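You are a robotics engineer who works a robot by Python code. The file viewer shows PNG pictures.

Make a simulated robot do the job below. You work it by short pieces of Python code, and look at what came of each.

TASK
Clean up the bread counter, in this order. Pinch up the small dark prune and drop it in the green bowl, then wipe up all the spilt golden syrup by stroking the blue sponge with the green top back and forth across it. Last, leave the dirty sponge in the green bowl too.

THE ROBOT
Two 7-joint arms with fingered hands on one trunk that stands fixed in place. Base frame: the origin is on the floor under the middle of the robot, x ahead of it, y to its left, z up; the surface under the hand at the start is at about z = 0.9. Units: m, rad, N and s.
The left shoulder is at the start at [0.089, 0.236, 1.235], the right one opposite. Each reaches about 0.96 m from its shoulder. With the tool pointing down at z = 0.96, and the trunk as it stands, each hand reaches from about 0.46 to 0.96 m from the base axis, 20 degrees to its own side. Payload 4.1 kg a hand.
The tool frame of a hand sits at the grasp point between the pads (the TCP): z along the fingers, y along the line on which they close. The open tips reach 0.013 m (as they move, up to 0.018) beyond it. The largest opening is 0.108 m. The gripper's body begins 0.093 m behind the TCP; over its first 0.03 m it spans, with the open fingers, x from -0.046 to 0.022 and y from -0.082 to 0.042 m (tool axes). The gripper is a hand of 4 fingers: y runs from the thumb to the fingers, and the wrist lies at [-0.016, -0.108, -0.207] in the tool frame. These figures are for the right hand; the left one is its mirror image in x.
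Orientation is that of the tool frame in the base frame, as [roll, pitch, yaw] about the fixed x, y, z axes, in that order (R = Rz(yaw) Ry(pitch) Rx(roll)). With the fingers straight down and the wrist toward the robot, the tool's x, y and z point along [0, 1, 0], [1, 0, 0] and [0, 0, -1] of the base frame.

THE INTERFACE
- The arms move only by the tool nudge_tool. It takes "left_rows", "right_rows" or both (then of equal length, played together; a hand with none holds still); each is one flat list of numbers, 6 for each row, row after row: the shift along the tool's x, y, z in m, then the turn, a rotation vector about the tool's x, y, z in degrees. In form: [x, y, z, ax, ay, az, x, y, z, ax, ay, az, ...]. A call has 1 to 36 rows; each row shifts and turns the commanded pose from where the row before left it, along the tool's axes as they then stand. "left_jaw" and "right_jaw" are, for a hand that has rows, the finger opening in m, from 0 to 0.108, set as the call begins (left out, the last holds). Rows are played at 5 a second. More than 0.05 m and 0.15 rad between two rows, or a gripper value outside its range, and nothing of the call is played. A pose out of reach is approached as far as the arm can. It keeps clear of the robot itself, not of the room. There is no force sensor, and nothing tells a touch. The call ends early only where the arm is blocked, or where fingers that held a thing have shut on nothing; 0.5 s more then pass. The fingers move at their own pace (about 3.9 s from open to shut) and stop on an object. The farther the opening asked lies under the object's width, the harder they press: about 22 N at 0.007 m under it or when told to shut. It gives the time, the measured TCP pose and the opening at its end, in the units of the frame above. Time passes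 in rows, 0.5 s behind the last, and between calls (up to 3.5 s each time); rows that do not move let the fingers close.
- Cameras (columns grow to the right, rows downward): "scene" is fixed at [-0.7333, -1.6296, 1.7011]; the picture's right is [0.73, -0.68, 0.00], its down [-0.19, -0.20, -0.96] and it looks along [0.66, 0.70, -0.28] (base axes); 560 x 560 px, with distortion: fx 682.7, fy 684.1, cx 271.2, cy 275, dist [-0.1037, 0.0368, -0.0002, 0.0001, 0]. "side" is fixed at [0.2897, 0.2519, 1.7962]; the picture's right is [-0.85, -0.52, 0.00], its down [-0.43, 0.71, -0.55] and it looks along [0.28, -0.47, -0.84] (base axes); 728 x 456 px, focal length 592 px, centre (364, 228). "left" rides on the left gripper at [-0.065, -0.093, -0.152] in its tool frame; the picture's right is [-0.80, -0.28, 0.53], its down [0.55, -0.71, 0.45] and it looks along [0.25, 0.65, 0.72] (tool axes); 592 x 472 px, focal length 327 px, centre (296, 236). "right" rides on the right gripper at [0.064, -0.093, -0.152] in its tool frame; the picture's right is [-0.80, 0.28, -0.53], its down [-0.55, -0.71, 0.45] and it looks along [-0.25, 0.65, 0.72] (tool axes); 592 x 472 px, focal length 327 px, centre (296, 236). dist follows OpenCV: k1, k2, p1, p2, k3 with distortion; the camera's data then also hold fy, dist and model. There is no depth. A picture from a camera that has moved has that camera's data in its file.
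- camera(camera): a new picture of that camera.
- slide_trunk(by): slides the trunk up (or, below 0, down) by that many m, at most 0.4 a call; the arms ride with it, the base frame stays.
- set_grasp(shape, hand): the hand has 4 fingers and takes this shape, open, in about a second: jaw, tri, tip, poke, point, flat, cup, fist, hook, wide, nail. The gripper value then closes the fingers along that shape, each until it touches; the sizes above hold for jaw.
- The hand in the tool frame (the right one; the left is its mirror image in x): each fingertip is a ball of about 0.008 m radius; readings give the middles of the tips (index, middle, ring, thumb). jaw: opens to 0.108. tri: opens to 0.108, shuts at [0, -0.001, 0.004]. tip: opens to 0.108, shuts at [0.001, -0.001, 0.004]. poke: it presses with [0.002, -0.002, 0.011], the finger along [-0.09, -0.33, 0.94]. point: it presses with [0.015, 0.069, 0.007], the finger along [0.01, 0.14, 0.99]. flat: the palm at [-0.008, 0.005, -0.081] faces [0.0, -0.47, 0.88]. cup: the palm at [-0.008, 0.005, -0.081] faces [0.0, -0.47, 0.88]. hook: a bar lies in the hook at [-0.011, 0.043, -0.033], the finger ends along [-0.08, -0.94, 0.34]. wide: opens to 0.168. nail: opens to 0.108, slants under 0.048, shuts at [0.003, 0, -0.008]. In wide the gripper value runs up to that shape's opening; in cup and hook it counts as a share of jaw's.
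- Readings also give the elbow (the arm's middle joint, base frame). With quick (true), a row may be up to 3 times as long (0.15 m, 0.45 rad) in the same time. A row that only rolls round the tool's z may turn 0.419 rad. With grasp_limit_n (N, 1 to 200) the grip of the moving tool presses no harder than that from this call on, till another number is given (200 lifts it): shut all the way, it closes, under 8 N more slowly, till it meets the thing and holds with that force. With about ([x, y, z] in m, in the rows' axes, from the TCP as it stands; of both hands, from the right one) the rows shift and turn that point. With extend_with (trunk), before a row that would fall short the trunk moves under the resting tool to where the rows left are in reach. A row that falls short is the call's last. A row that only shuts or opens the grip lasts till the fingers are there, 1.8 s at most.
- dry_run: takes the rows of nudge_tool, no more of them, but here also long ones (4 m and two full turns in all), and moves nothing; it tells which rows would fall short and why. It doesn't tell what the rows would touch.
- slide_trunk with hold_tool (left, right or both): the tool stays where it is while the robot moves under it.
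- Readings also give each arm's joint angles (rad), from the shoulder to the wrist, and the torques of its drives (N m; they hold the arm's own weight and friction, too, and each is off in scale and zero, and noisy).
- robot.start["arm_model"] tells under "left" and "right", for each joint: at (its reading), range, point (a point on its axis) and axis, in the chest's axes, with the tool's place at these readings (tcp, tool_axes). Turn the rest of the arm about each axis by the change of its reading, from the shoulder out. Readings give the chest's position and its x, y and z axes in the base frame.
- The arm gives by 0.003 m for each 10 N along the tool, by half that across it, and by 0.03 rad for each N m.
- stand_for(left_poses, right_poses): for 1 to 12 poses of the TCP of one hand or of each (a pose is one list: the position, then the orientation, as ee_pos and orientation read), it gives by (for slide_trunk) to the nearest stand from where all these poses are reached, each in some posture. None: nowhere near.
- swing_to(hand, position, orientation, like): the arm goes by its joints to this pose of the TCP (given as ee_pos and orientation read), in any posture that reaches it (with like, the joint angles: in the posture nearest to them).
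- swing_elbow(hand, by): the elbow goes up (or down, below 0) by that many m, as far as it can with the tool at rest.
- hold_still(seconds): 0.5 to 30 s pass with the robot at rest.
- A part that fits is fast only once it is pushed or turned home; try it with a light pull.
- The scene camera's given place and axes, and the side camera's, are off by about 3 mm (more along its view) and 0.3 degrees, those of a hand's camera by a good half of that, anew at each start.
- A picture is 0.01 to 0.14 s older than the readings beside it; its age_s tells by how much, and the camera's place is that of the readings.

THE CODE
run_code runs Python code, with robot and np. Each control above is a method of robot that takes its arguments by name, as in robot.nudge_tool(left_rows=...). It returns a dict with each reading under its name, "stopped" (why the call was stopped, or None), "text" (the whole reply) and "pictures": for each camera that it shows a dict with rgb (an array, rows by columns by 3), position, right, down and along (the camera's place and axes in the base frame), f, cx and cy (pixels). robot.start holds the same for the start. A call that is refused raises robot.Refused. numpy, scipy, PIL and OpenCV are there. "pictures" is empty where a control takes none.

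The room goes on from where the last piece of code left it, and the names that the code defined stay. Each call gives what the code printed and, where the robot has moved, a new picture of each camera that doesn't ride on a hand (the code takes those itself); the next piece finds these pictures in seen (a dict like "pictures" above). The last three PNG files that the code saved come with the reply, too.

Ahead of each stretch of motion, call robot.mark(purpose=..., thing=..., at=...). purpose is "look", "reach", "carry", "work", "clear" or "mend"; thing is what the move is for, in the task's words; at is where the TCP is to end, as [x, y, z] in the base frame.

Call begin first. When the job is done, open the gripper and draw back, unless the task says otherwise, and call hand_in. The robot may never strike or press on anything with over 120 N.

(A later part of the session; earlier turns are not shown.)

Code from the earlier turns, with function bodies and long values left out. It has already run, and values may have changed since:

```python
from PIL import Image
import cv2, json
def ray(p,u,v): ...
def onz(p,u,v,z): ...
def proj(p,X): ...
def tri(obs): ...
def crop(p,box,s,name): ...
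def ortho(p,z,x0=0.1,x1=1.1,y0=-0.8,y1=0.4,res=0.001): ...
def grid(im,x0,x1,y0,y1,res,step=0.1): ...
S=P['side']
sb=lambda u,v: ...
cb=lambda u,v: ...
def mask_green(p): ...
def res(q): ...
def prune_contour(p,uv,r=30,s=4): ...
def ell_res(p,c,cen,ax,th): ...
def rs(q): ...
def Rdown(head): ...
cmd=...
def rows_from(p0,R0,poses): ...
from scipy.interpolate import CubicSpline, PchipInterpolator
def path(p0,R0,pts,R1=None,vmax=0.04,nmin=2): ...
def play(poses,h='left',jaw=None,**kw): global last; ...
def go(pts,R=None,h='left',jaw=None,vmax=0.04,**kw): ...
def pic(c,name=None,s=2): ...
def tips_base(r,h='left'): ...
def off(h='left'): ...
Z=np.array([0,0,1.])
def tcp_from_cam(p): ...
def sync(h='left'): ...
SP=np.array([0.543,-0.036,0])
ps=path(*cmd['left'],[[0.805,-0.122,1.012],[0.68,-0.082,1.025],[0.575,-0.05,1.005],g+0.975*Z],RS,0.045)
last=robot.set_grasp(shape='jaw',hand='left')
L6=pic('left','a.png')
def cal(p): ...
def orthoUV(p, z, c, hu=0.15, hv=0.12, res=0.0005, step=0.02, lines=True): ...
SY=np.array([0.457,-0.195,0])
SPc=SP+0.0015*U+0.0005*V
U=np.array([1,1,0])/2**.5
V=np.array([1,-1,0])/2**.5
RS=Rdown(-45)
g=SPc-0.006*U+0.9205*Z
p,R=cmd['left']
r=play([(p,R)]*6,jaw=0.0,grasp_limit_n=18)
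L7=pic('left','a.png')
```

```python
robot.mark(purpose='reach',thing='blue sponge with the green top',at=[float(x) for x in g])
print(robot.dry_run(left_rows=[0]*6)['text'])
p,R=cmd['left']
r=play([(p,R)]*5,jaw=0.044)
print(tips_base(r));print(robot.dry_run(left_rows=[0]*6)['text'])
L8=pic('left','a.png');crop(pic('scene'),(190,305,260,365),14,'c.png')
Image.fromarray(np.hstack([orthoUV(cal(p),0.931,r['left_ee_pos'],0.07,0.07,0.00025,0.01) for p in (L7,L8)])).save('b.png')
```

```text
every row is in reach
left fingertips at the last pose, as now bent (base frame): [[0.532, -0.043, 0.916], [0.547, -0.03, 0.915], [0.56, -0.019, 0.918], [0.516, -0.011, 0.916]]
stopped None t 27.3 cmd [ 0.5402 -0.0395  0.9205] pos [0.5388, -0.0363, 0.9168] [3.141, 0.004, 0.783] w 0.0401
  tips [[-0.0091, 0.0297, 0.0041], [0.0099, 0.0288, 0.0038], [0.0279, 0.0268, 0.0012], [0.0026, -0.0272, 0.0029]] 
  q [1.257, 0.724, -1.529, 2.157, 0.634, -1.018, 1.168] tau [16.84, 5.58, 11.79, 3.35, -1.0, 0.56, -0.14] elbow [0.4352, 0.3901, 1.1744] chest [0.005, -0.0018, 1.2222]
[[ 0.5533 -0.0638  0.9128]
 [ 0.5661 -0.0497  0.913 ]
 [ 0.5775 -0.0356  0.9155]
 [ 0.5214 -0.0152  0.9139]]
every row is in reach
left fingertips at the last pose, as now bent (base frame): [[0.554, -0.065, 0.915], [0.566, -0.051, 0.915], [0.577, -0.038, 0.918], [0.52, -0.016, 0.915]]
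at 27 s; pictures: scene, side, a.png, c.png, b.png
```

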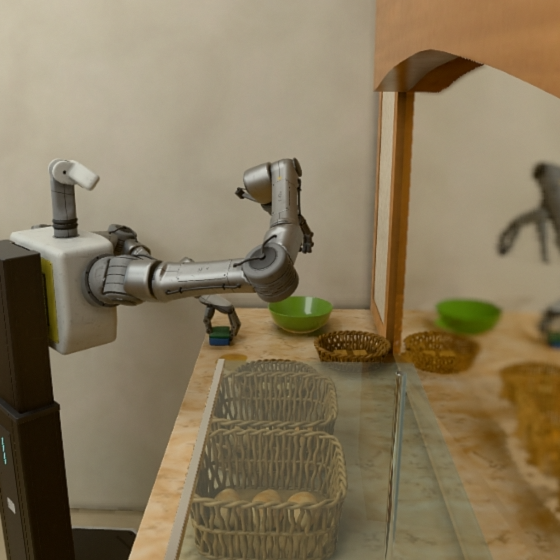

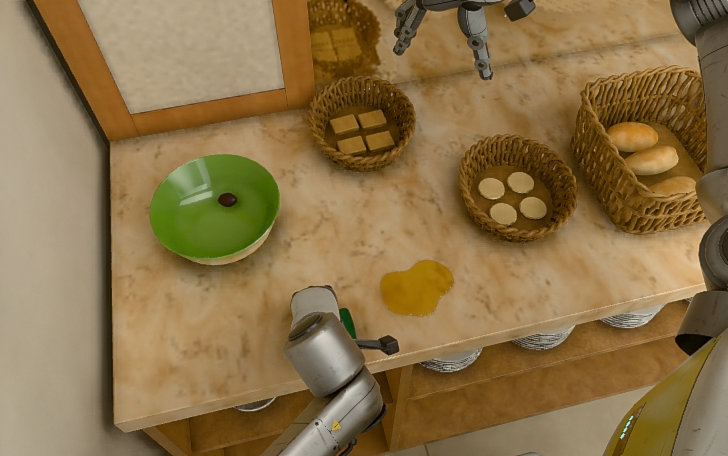

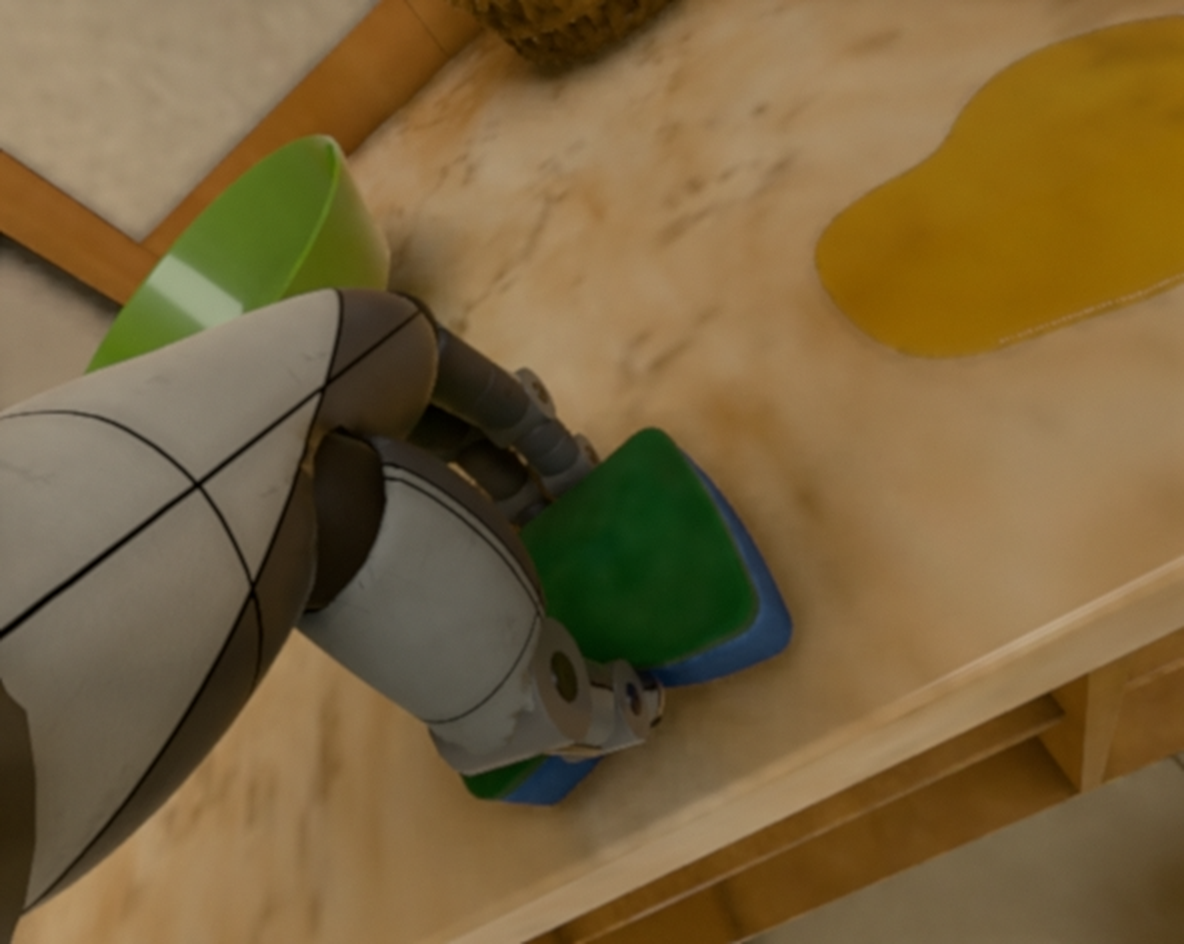

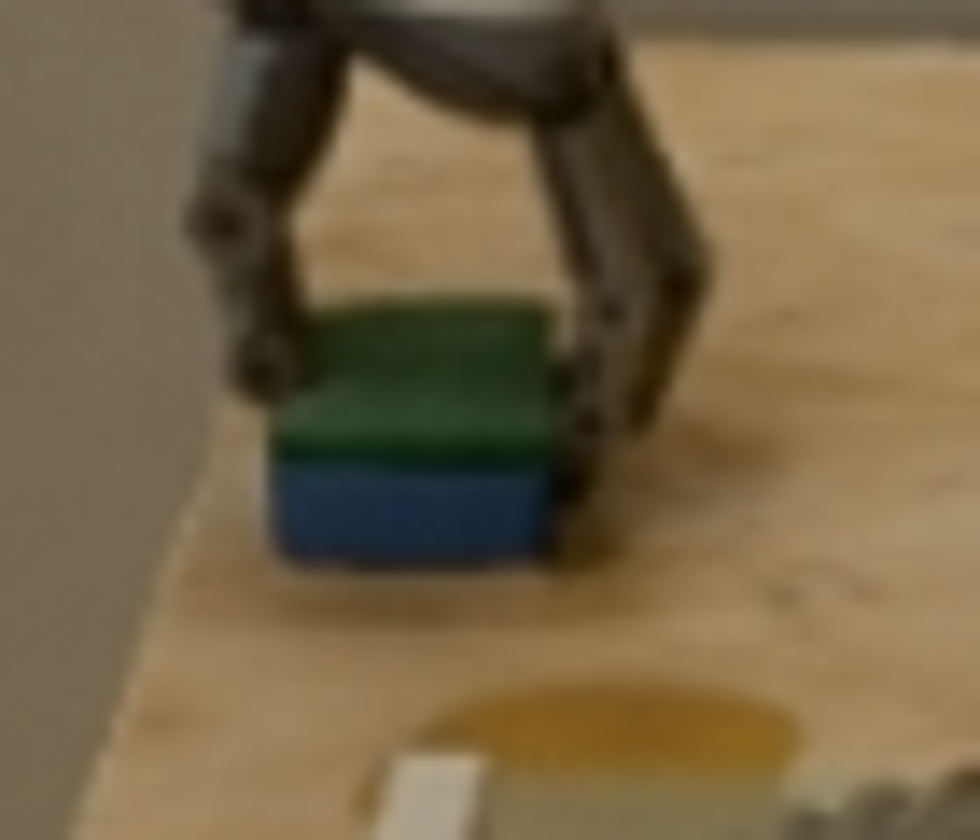

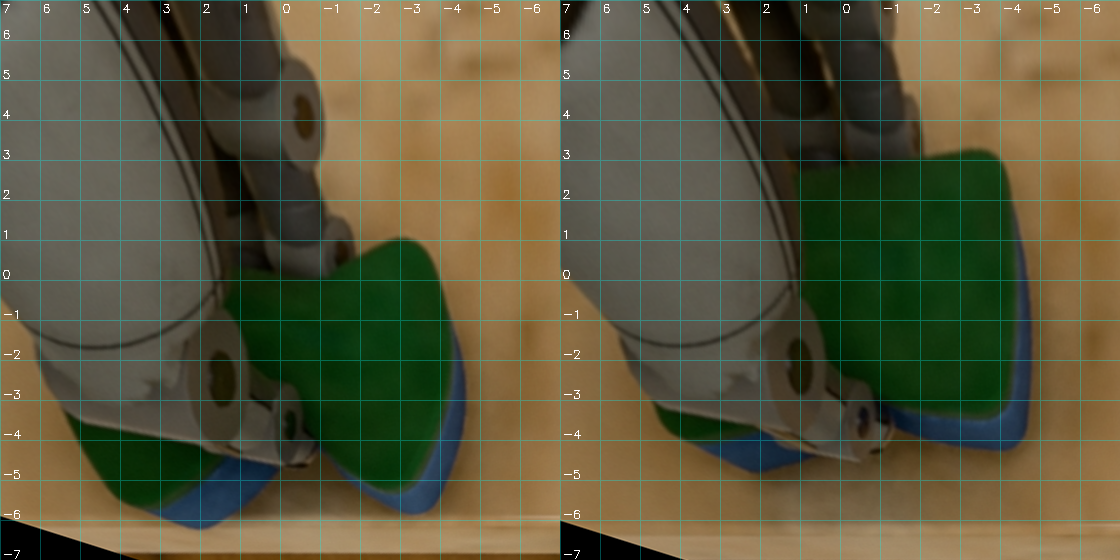

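```python
sync()
def W(u,v,z): return SY+(u-0.005)*U+v*V+z*Z   # TCP for a sponge middle at u,v
def uvz(p): d=np.array(p)-SY; return np.array([d@U+0.005,d@V,p[2]])
print(uvz(cmd['left'][0]))
zw=0.9148
ps=path(*cmd['left'],[W(0.115,-0.032,zw),W(0.06,-0.029,zw),W(-0.07,-0.029,zw)],RS,0.03)
t=robot.dry_run(left_rows=rows_from(*cmd['left'],ps))['text'];print(t)
if 'every row' in t:
    robot.mark(purpose='work',thing='spilt golden syrup',at=[float(x) for x in ps[-1][0]])
    r=play(ps);print(uvz(r['left_ee_pos']),tips_base(r))
    L9=pic('left','a.png')
    Image.fromarray(np.hstack([orthoUV(p,0.901,SY,0.16,0.14) for p in (cal(L9),pic('side'))])).save('b.png')
    pic('right','c.png')
```

```text
[ 0.1751 -0.0544  0.9168]
every row is in reach
left fingertips at the last pose, as now bent (base frame): [[0.399, -0.257, 0.913], [0.411, -0.242, 0.913], [0.422, -0.229, 0.916], [0.365, -0.208, 0.913]]
stopped None t 30.5 cmd [ 0.3835 -0.2275  0.9148] pos [0.3816, -0.2286, 0.9163] [-3.139, 0.002, 0.783] w 0.0433
  tips [[-0.0093, 0.0308, 0.0054], [0.0098, 0.0298, 0.0044], [0.0279, 0.0268, 0.0012], [0.0034, -0.0306, 0.0043]] 
  q [1.312, 0.14, -1.564, 2.093, 0.541, -1.433, 1.51] tau [13.61, 2.24, 10.97, 4.82, -1.11, 0.35, -0.1] elbow [0.4521, 0.1711, 1.1195] chest [0.0045, -0.0019, 1.2233]
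[-0.0721 -0.0296  0.9163] [[ 0.3967 -0.257   0.9108]
 [ 0.4096 -0.2428  0.9118]
 [ 0.4203 -0.2279  0.915 ]
 [ 0.3624 -0.2045  0.9121]]
at 31 s; pictures: scene, side, a.png, b.png, c.png
```

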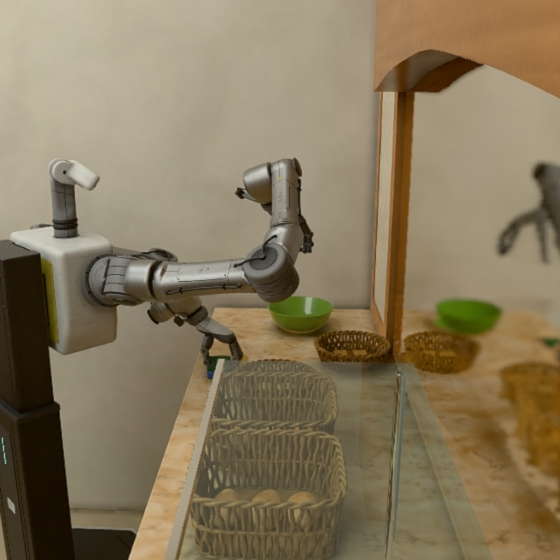

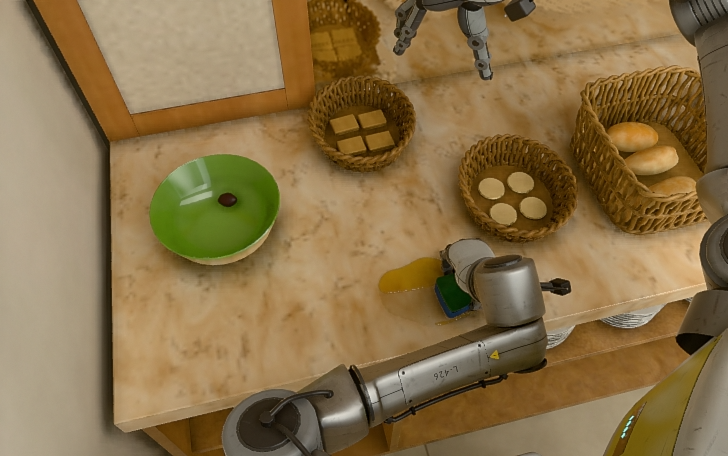

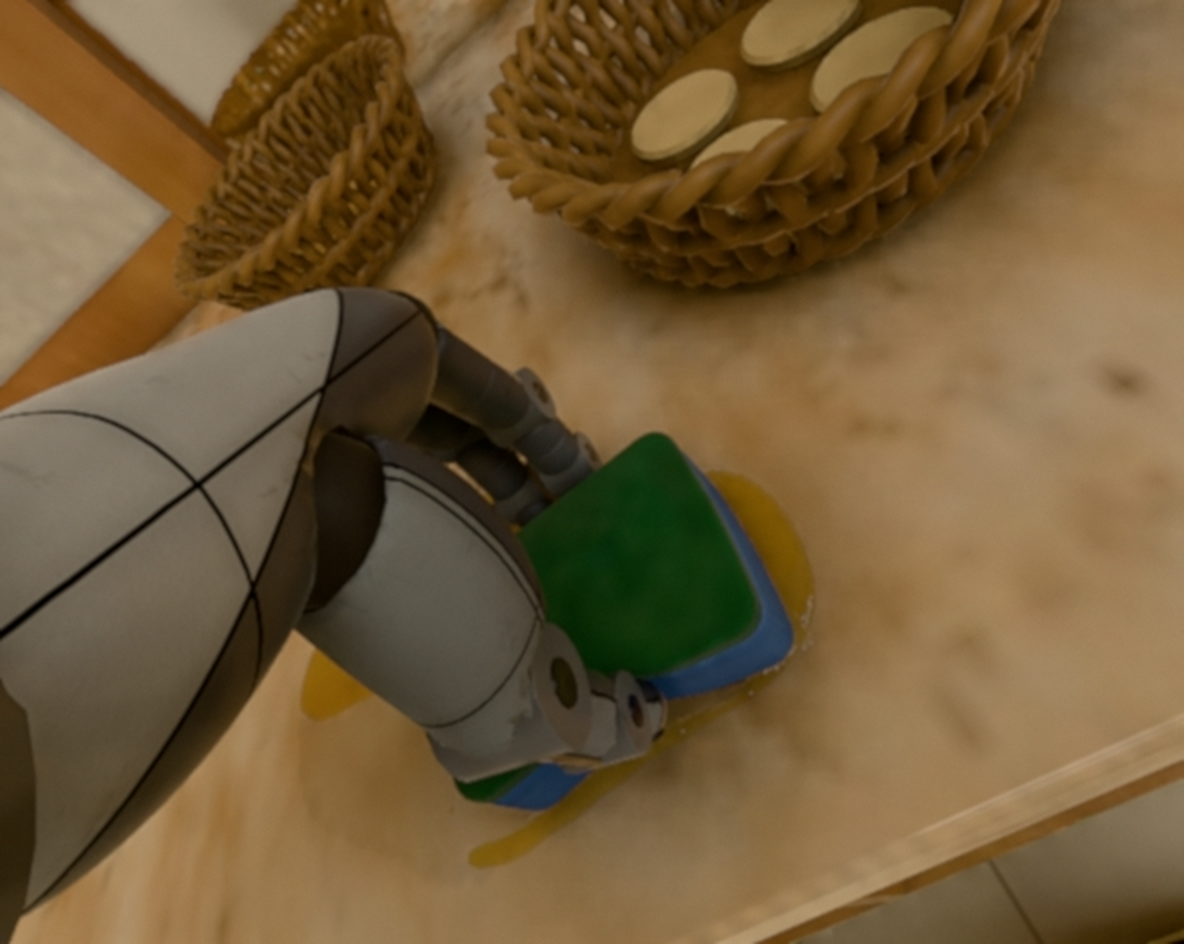

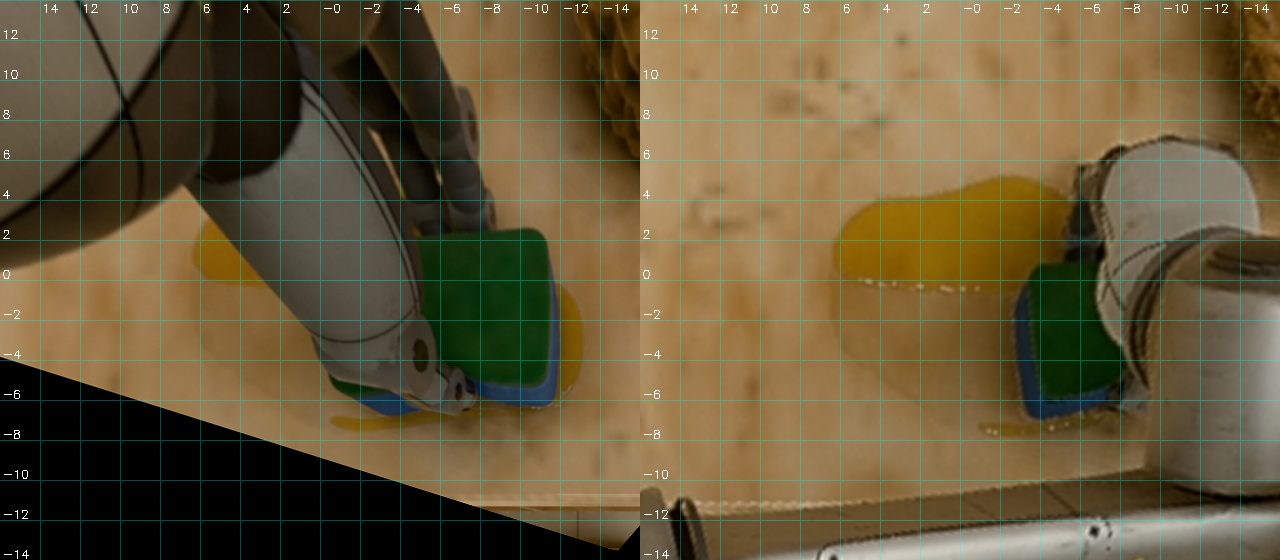

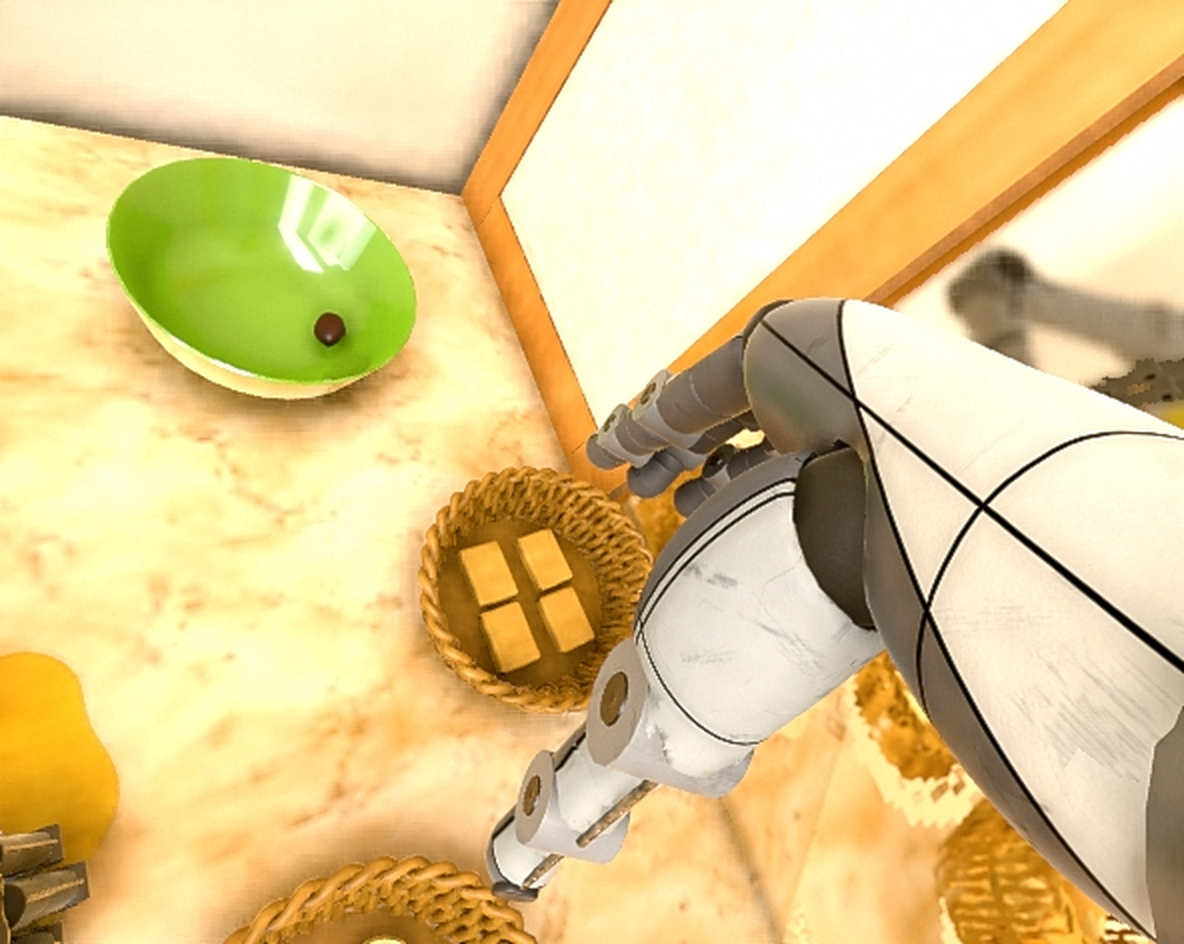

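```python
def strokes(ends,z,step=0.0125):
    cur=uvz(cmd['left'][0]);ps=[]
    for (u,v) in ends:
        n=max(4,int(np.ceil(np.hypot(u-cur[0],v-cur[1])/step)))
        for t in np.arange(1,n+1)/n:
            e=0.5*t+0.5*(0.5-0.5*np.cos(np.pi*t)); tv=min(1,t/0.55); ev=np.sin(tv*np.pi/2)
            ps.append((W(cur[0]+(u-cur[0])*e,cur[1]+(v-cur[1])*ev,cur[2]+(z-cur[2])*ev),RS))
        cur=np.array([u,v,z])
    return ps
def wipe(ps,**kw):
    for i in range(0,len(ps),36):
        q=ps[i:i+36]
        t=robot.dry_run(left_rows=rows_from(*cmd['left'],q))['text']
        if 'every row' not in t: print(t);return
        robot.mark(purpose='work',thing='spilt golden syrup',at=[float(x) for x in q[-1][0]])
        r=play(q,**kw);print(uvz(r['left_ee_pos']),tips_base(r)[:,2])
        if r['stopped']:return
def look():
    global Lx,Sx
    Lx=pic('left','a.png');Sx=pic('side')
    Image.fromarray(np.hstack([orthoUV(p,0.901,SY,0.18,0.14) for p in (cal(Lx),Sx)])).save('b.png')
ps=strokes([(0.06,0.0),(-0.068,0.026),(0.075,0.036)],zw);print(len(ps))
wipe(ps);look()
```

```text
34
stopped None t 37.9 cmd [ 0.532  -0.171   0.9148] pos [0.5332, -0.1724, 0.9176] [-3.139, -0.003, 0.783] w 0.0433
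  tips [[-0.0093, 0.0308, 0.0054], [0.0098, 0.0298, 0.0044], [0.0279, 0.0268, 0.0012], [0.0028, -0.0309, 0.0037]] 
  q [1.333, 0.377, -1.508, 1.918, 0.672, -1.121, 1.23] tau [16.34, 4.35, 12.23, 2.63, -0.96, 0.33, -0.15] elbow [0.4662, 0.2582, 1.1541] chest [0.0048, -0.0016, 1.2232]
[0.0749 0.0379 0.9176] [0.9121 0.9132 0.9164 0.914 ]
at 38 s; pictures: scene, side, a.png, b.png
```

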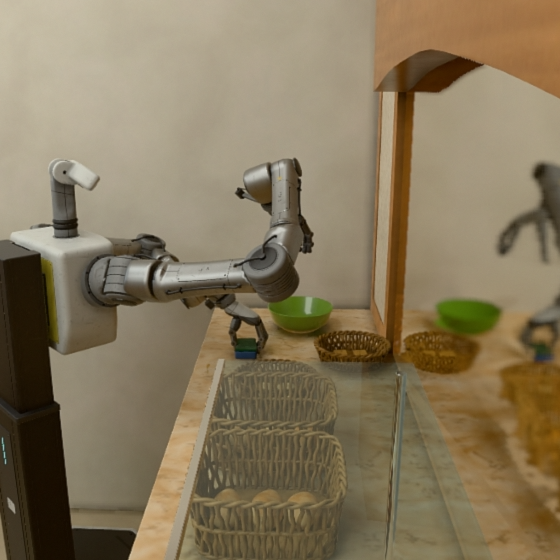

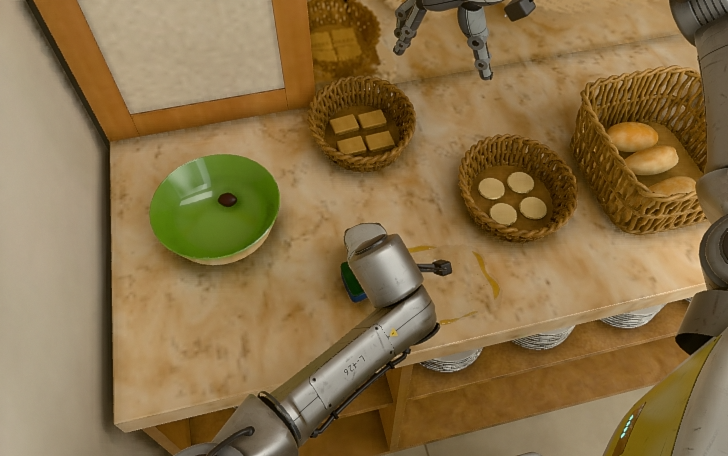

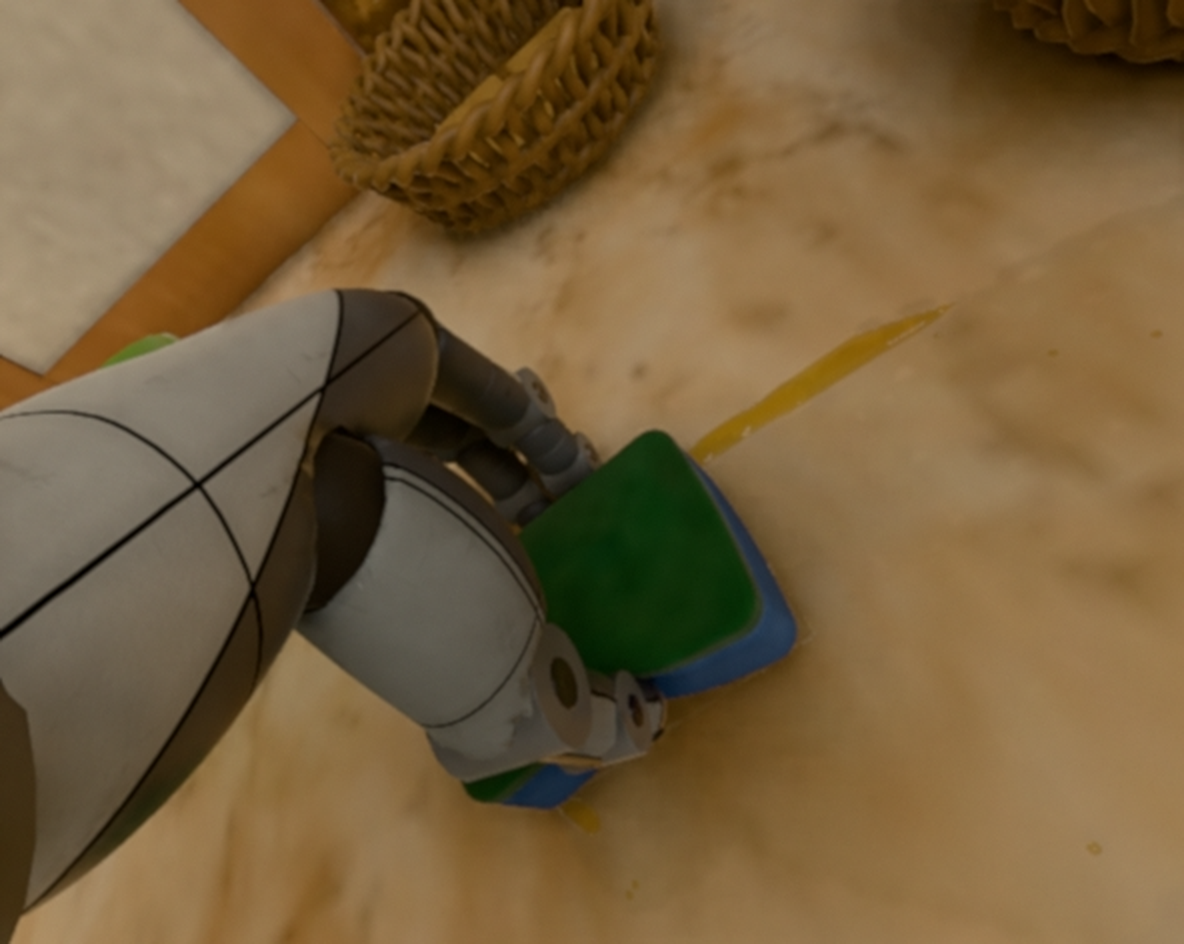

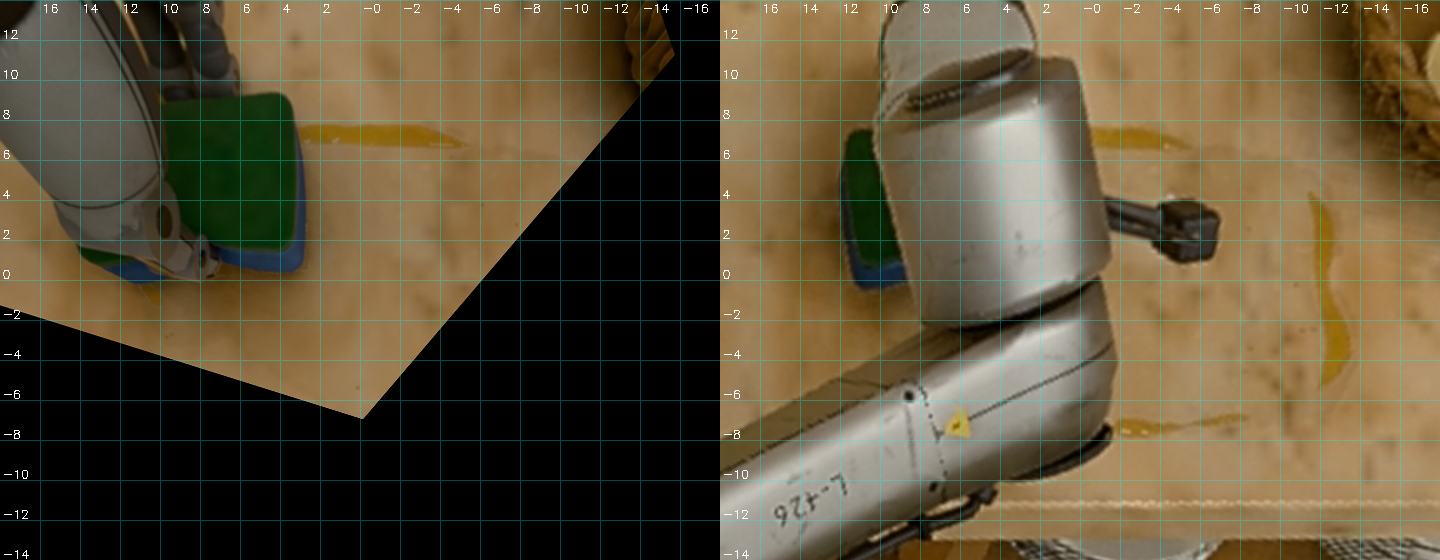

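```python
c=SY-0.17*U+0.09*V
rows=[np.hstack([orthoUV(p,z,c,0.12,0.1) for p in (cal(L9),S)]) for z in (0.955,0.965)]
Image.fromarray(np.vstack(rows)).save('a.png')
def avg(c,n=6):
    ps=[pic(c) for _ in range(n)];q=dict(ps[-1]);q['rgb']=np.mean([p['rgb'].astype(np.float32) for p in ps],0);return q
def diffmap(name='b.png'):
    A=avg('side');S0=dict(S);S0['rgb']=S['rgb'].astype(np.float32)
    a=orthoUV(A,0.901,SY,0.22,0.14,lines=False);b=orthoUV(S0,0.901,SY,0.22,0.14,lines=False)
    a=cv2.GaussianBlur(a,(0,0),2.5);b=cv2.GaussianBlur(b,(0,0),2.5)
    d=np.log(np.maximum(a[...,2],1)/np.maximum(b[...,2],1));d-=np.median(d[:60,50:200])
    im=np.clip(170+d*600,0,255).astype(np.uint8)
    A8=dict(A);A8['rgb']=A['rgb'].astype(np.uint8)
    Image.fromarray(np.vstack([orthoUV(A8,0.901,SY,0.22,0.14),np.dstack([im]*3)])).save(name)
    return d
d=diffmap()
```

```text
at 38 s; pictures: a.png, b.png
```

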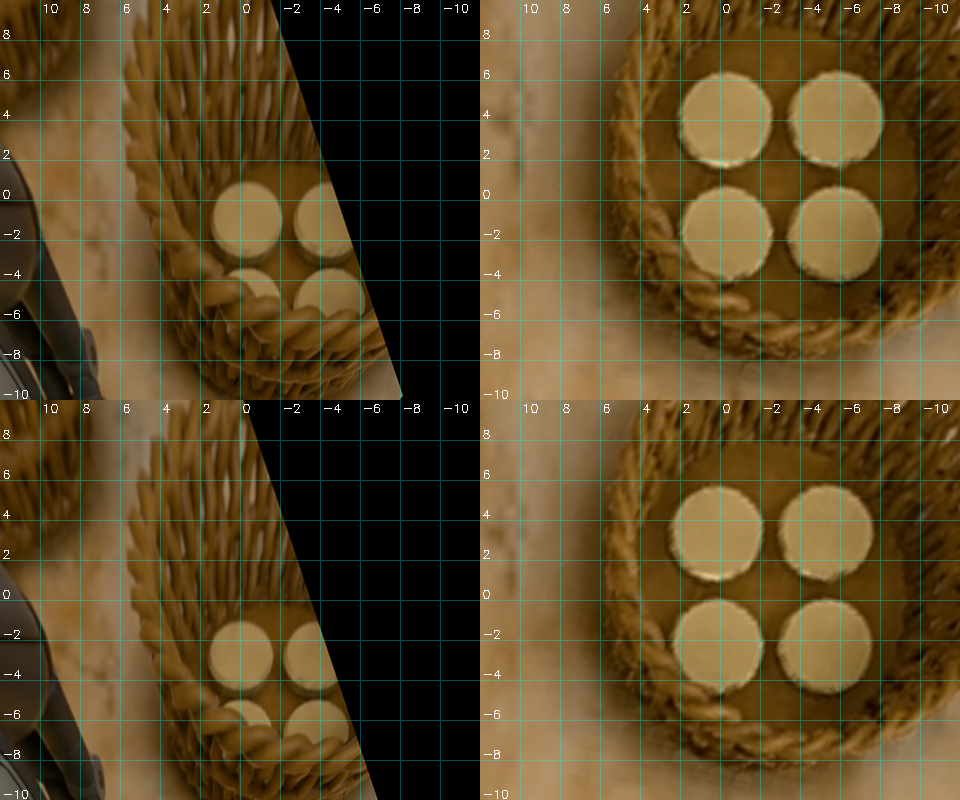

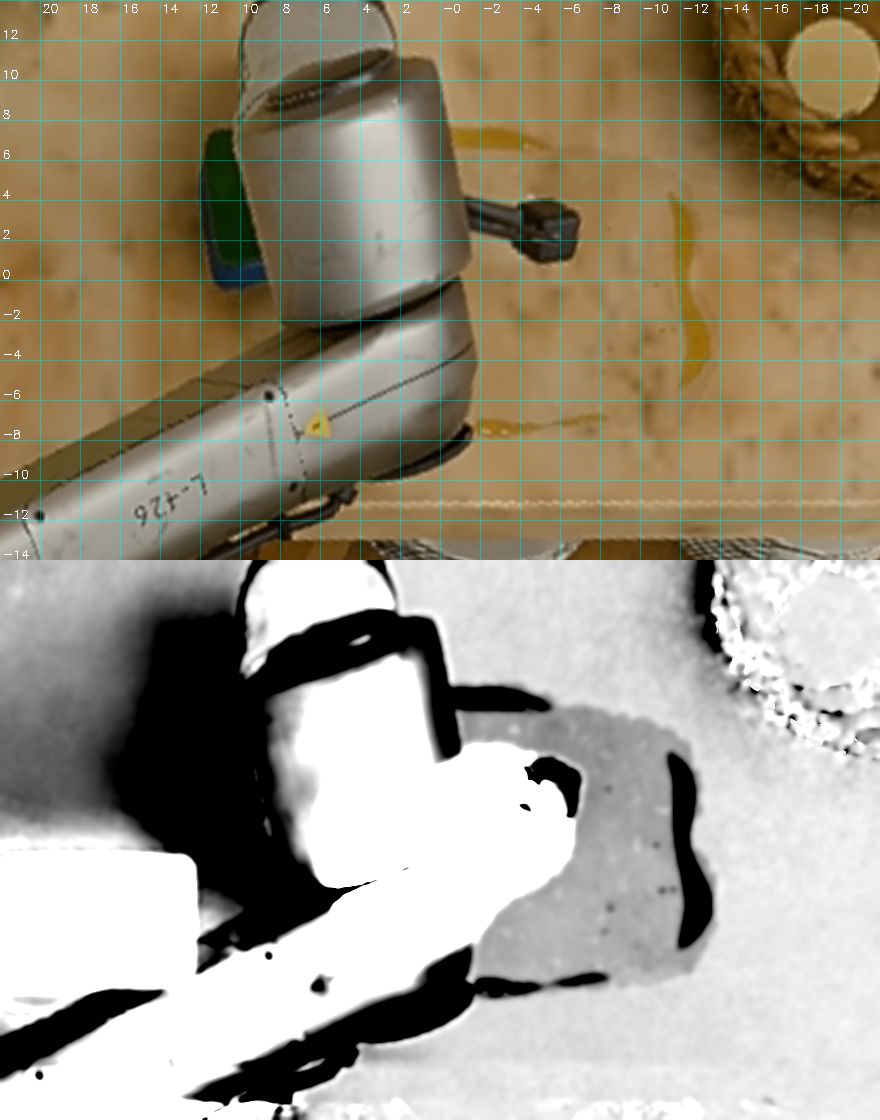

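```python
def curve(pts,z,step=0.014,start=None):
    cur=uvz(cmd['left'][0])[:2] if start is None else start
    pts=np.array([cur]+list(pts));s=np.r_[0,np.cumsum(np.linalg.norm(np.diff(pts,axis=0),axis=1))]
    sp=PchipInterpolator(s,pts);n=int(np.ceil(s[-1]/step))+1
    w=np.ones(n);w[0]=w[-1]=0.5;t=np.cumsum(w)/w.sum()*s[-1]
    return [(W(*sp(x),z),RS) for x in t]
zw=0.9138
ps=[(W(0.077,0.038,0.921),RS),(W(0.085,0.049,0.924),RS),(W(0.092,0.057,0.920),RS),(W(0.092,0.058,zw),RS)]
ps+=curve([(0.0,0.058),(-0.04,0.054),(-0.07,0.038),(-0.086,0.018),(-0.099,-0.012),(-0.101,-0.056)],zw,0.0125,start=(0.092,0.058))
print(len(ps));wipe(ps)
d=diffmap('c.png')
ps=curve([(-0.05,-0.058),(0.03,-0.056),(0.08,-0.035),(0.097,-0.005)],zw,0.0125)
wipe(ps);Lx=pic('left','a.png');d=diffmap()
```

```text
27
stopped None t 44.2 cmd [ 0.3424 -0.2304  0.9138] pos [0.3426, -0.2317, 0.9174] [-3.141, -0.003, 0.783] w 0.0433
  tips [[-0.0086, 0.0321, 0.0052], [0.0098, 0.0298, 0.0044], [0.0279, 0.0268, 0.0012], [0.0028, -0.0309, 0.0037]] 
  q [1.318, 0.082, -1.593, 2.147, 0.522, -1.52, 1.588] tau [13.46, 1.34, 11.38, 4.52, -1.01, 0.01, -0.18] elbow [0.4449, 0.1524, 1.1166] chest [0.0044, -0.0022, 1.2232]
[-0.1018 -0.0549  0.9174] [0.9122 0.913  0.9163 0.9137]
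stopped None t 49.8 cmd [ 0.5185 -0.1264  0.9138] pos [0.5178, -0.1274, 0.9166] [-3.137, -0.003, 0.783] w 0.0433
  tips [[-0.0098, 0.0308, 0.0051], [0.0098, 0.0298, 0.0044], [0.0279, 0.0268, 0.0012], [0.0028, -0.0309, 0.0037]] 
  q [1.326, 0.49, -1.546, 2.051, 0.637, -1.117, 1.272] tau [16.54, 5.25, 11.61, 2.74, -1.13, 0.37, -0.13] elbow [0.4617, 0.3009, 1.1653] chest [0.0034, -0.0018, 1.2228]
[ 0.0958 -0.0048  0.9166] [0.9113 0.9121 0.9154 0.9131]
at 50 s; pictures: scene, side, c.png, a.png, b.png
```

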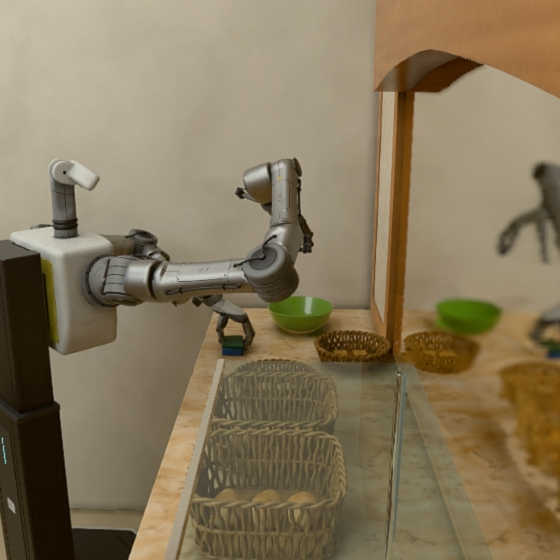

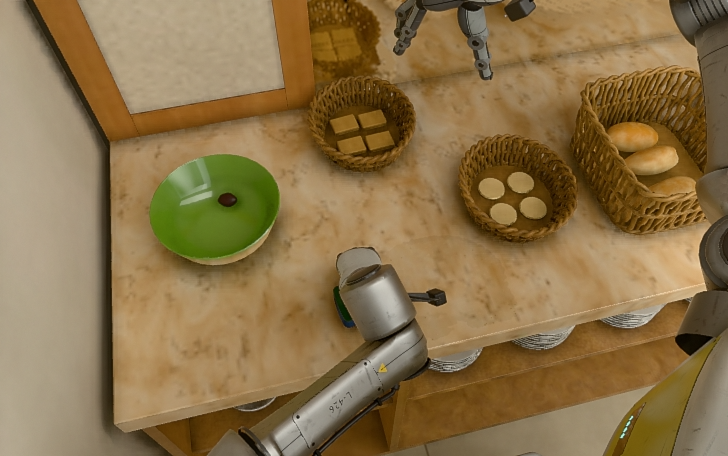

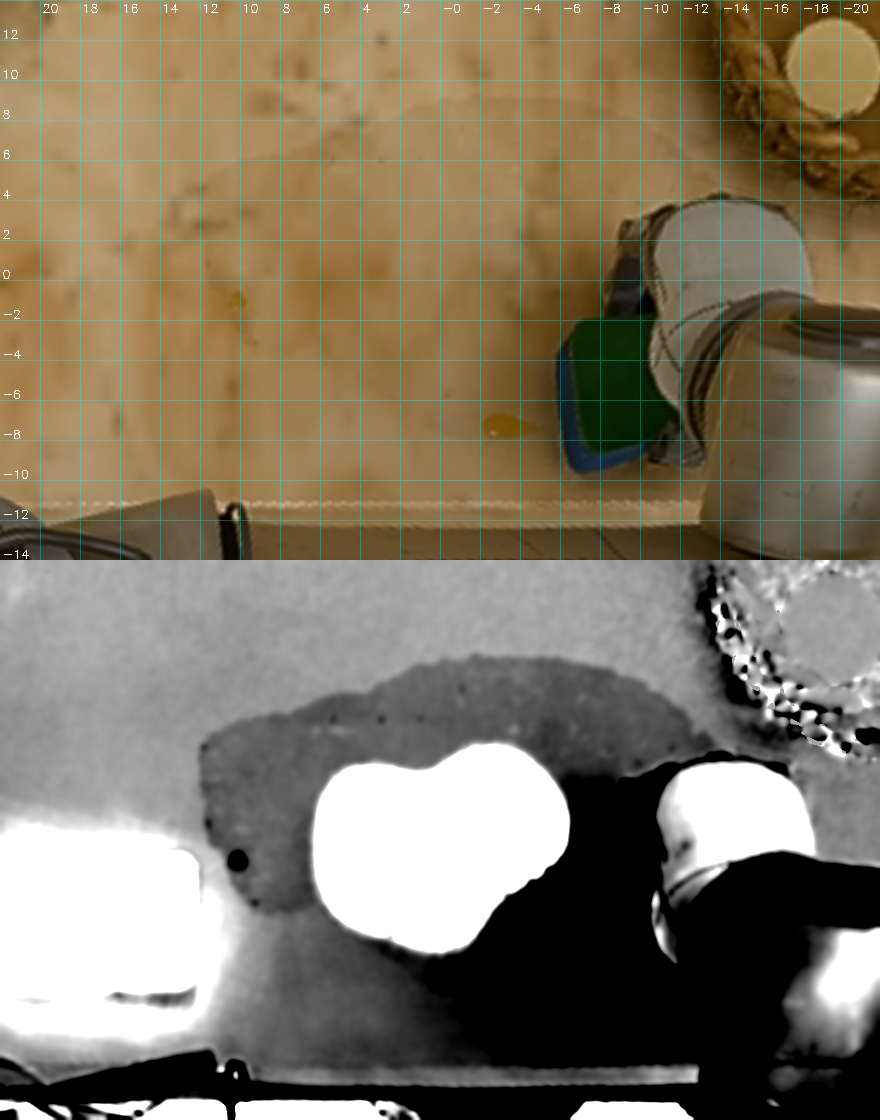

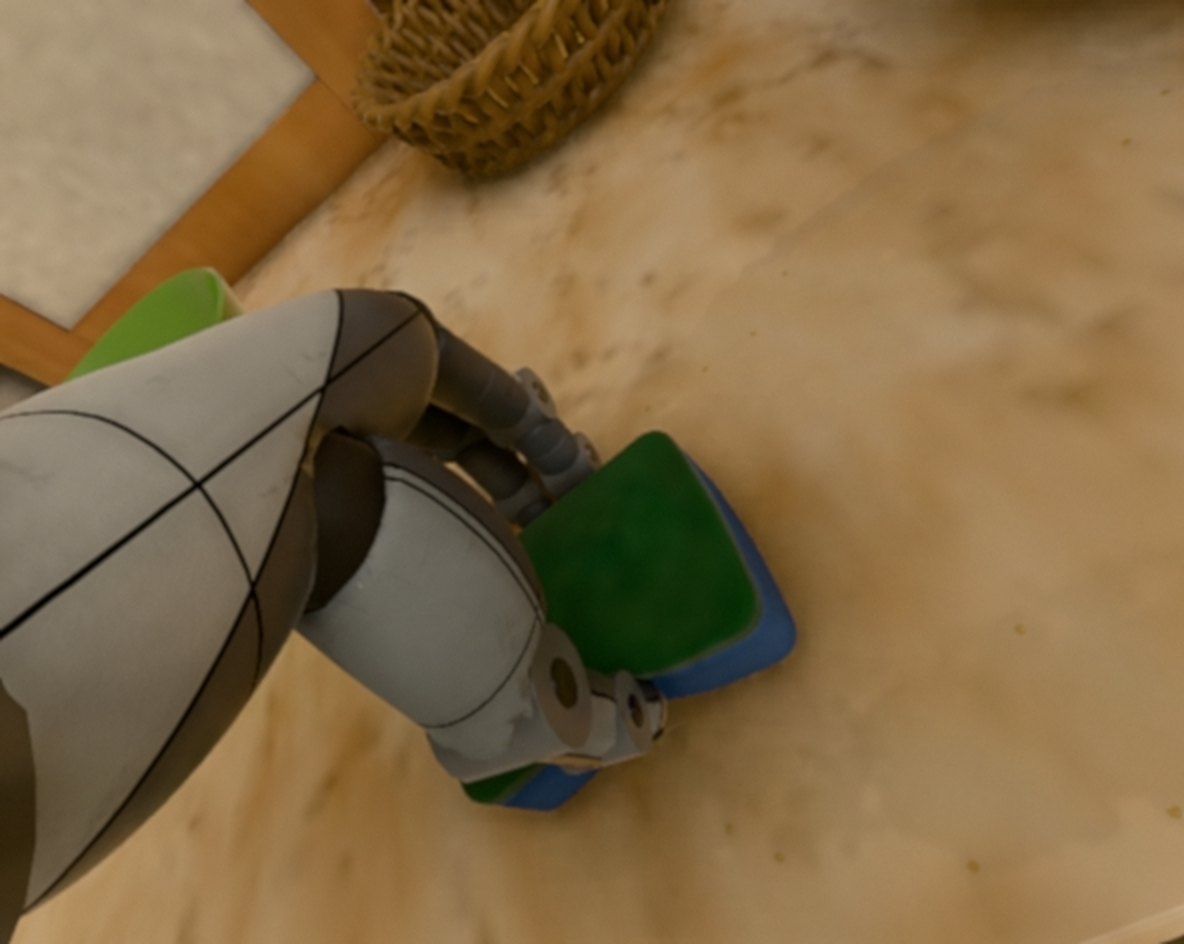

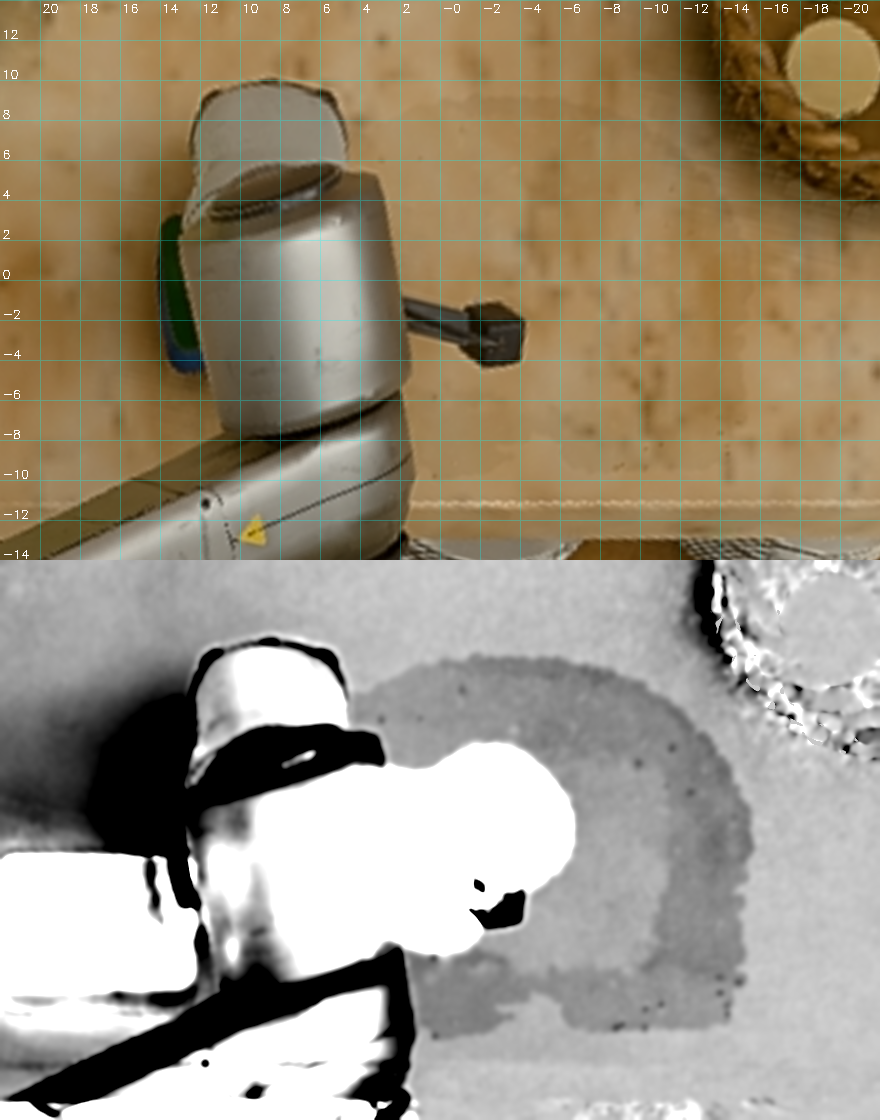

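```python
def specks(p,name):
    a=orthoUV(p,0.901,SY,0.18,0.14,0.0003,lines=False).astype(np.float32)
    y=np.log((a[...,1]+5)/(a[...,2]+5)); y=cv2.GaussianBlur(y,(0,0),1.5)-cv2.GaussianBlur(y,(0,0),12)
    im=np.clip(128-y*900,0,255).astype(np.uint8);im=np.dstack([im]*3).copy()
    for u in np.arange(-0.16,0.17,0.04):
        k=int((0.18-u)/0.0003);cv2.line(im,(k,0),(k,15),(255,0,0));cv2.putText(im,f'{u*100:.0f}',(k+2,14),0,0.5,(255,255,0))
    for v in np.arange(-0.12,0.13,0.04):
        k=int((0.14-v)/0.0003);cv2.line(im,(0,k),(15,k),(255,0,0));cv2.putText(im,f'{v*100:.0f}',(2,k-2),0,0.5,(255,255,0))
    Image.fromarray(im).save(name)
specks(cal(avg('left')),'a.png');specks(avg('side'),'b.png')
Image.fromarray(np.hstack([cv2.resize(p['rgb'][120:260,440:600],None,fx=4,fy=4,interpolation=cv2.INTER_CUBIC) for p in (S,pic('side'))])).save('c.png')
```

```text
code21:4: RuntimeWarning: invalid value encountered in log
  y=np.log((a[...,1]+5)/(a[...,2]+5)); y=cv2.GaussianBlur(y,(0,0),1.5)-cv2.GaussianBlur(y,(0,0),12)
code21:5: RuntimeWarning: invalid value encountered in cast
  im=np.clip(128-y*900,0,255).astype(np.uint8);im=np.dstack([im]*3).copy()
at 50 s; pictures: a.png, b.png, c.png
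```

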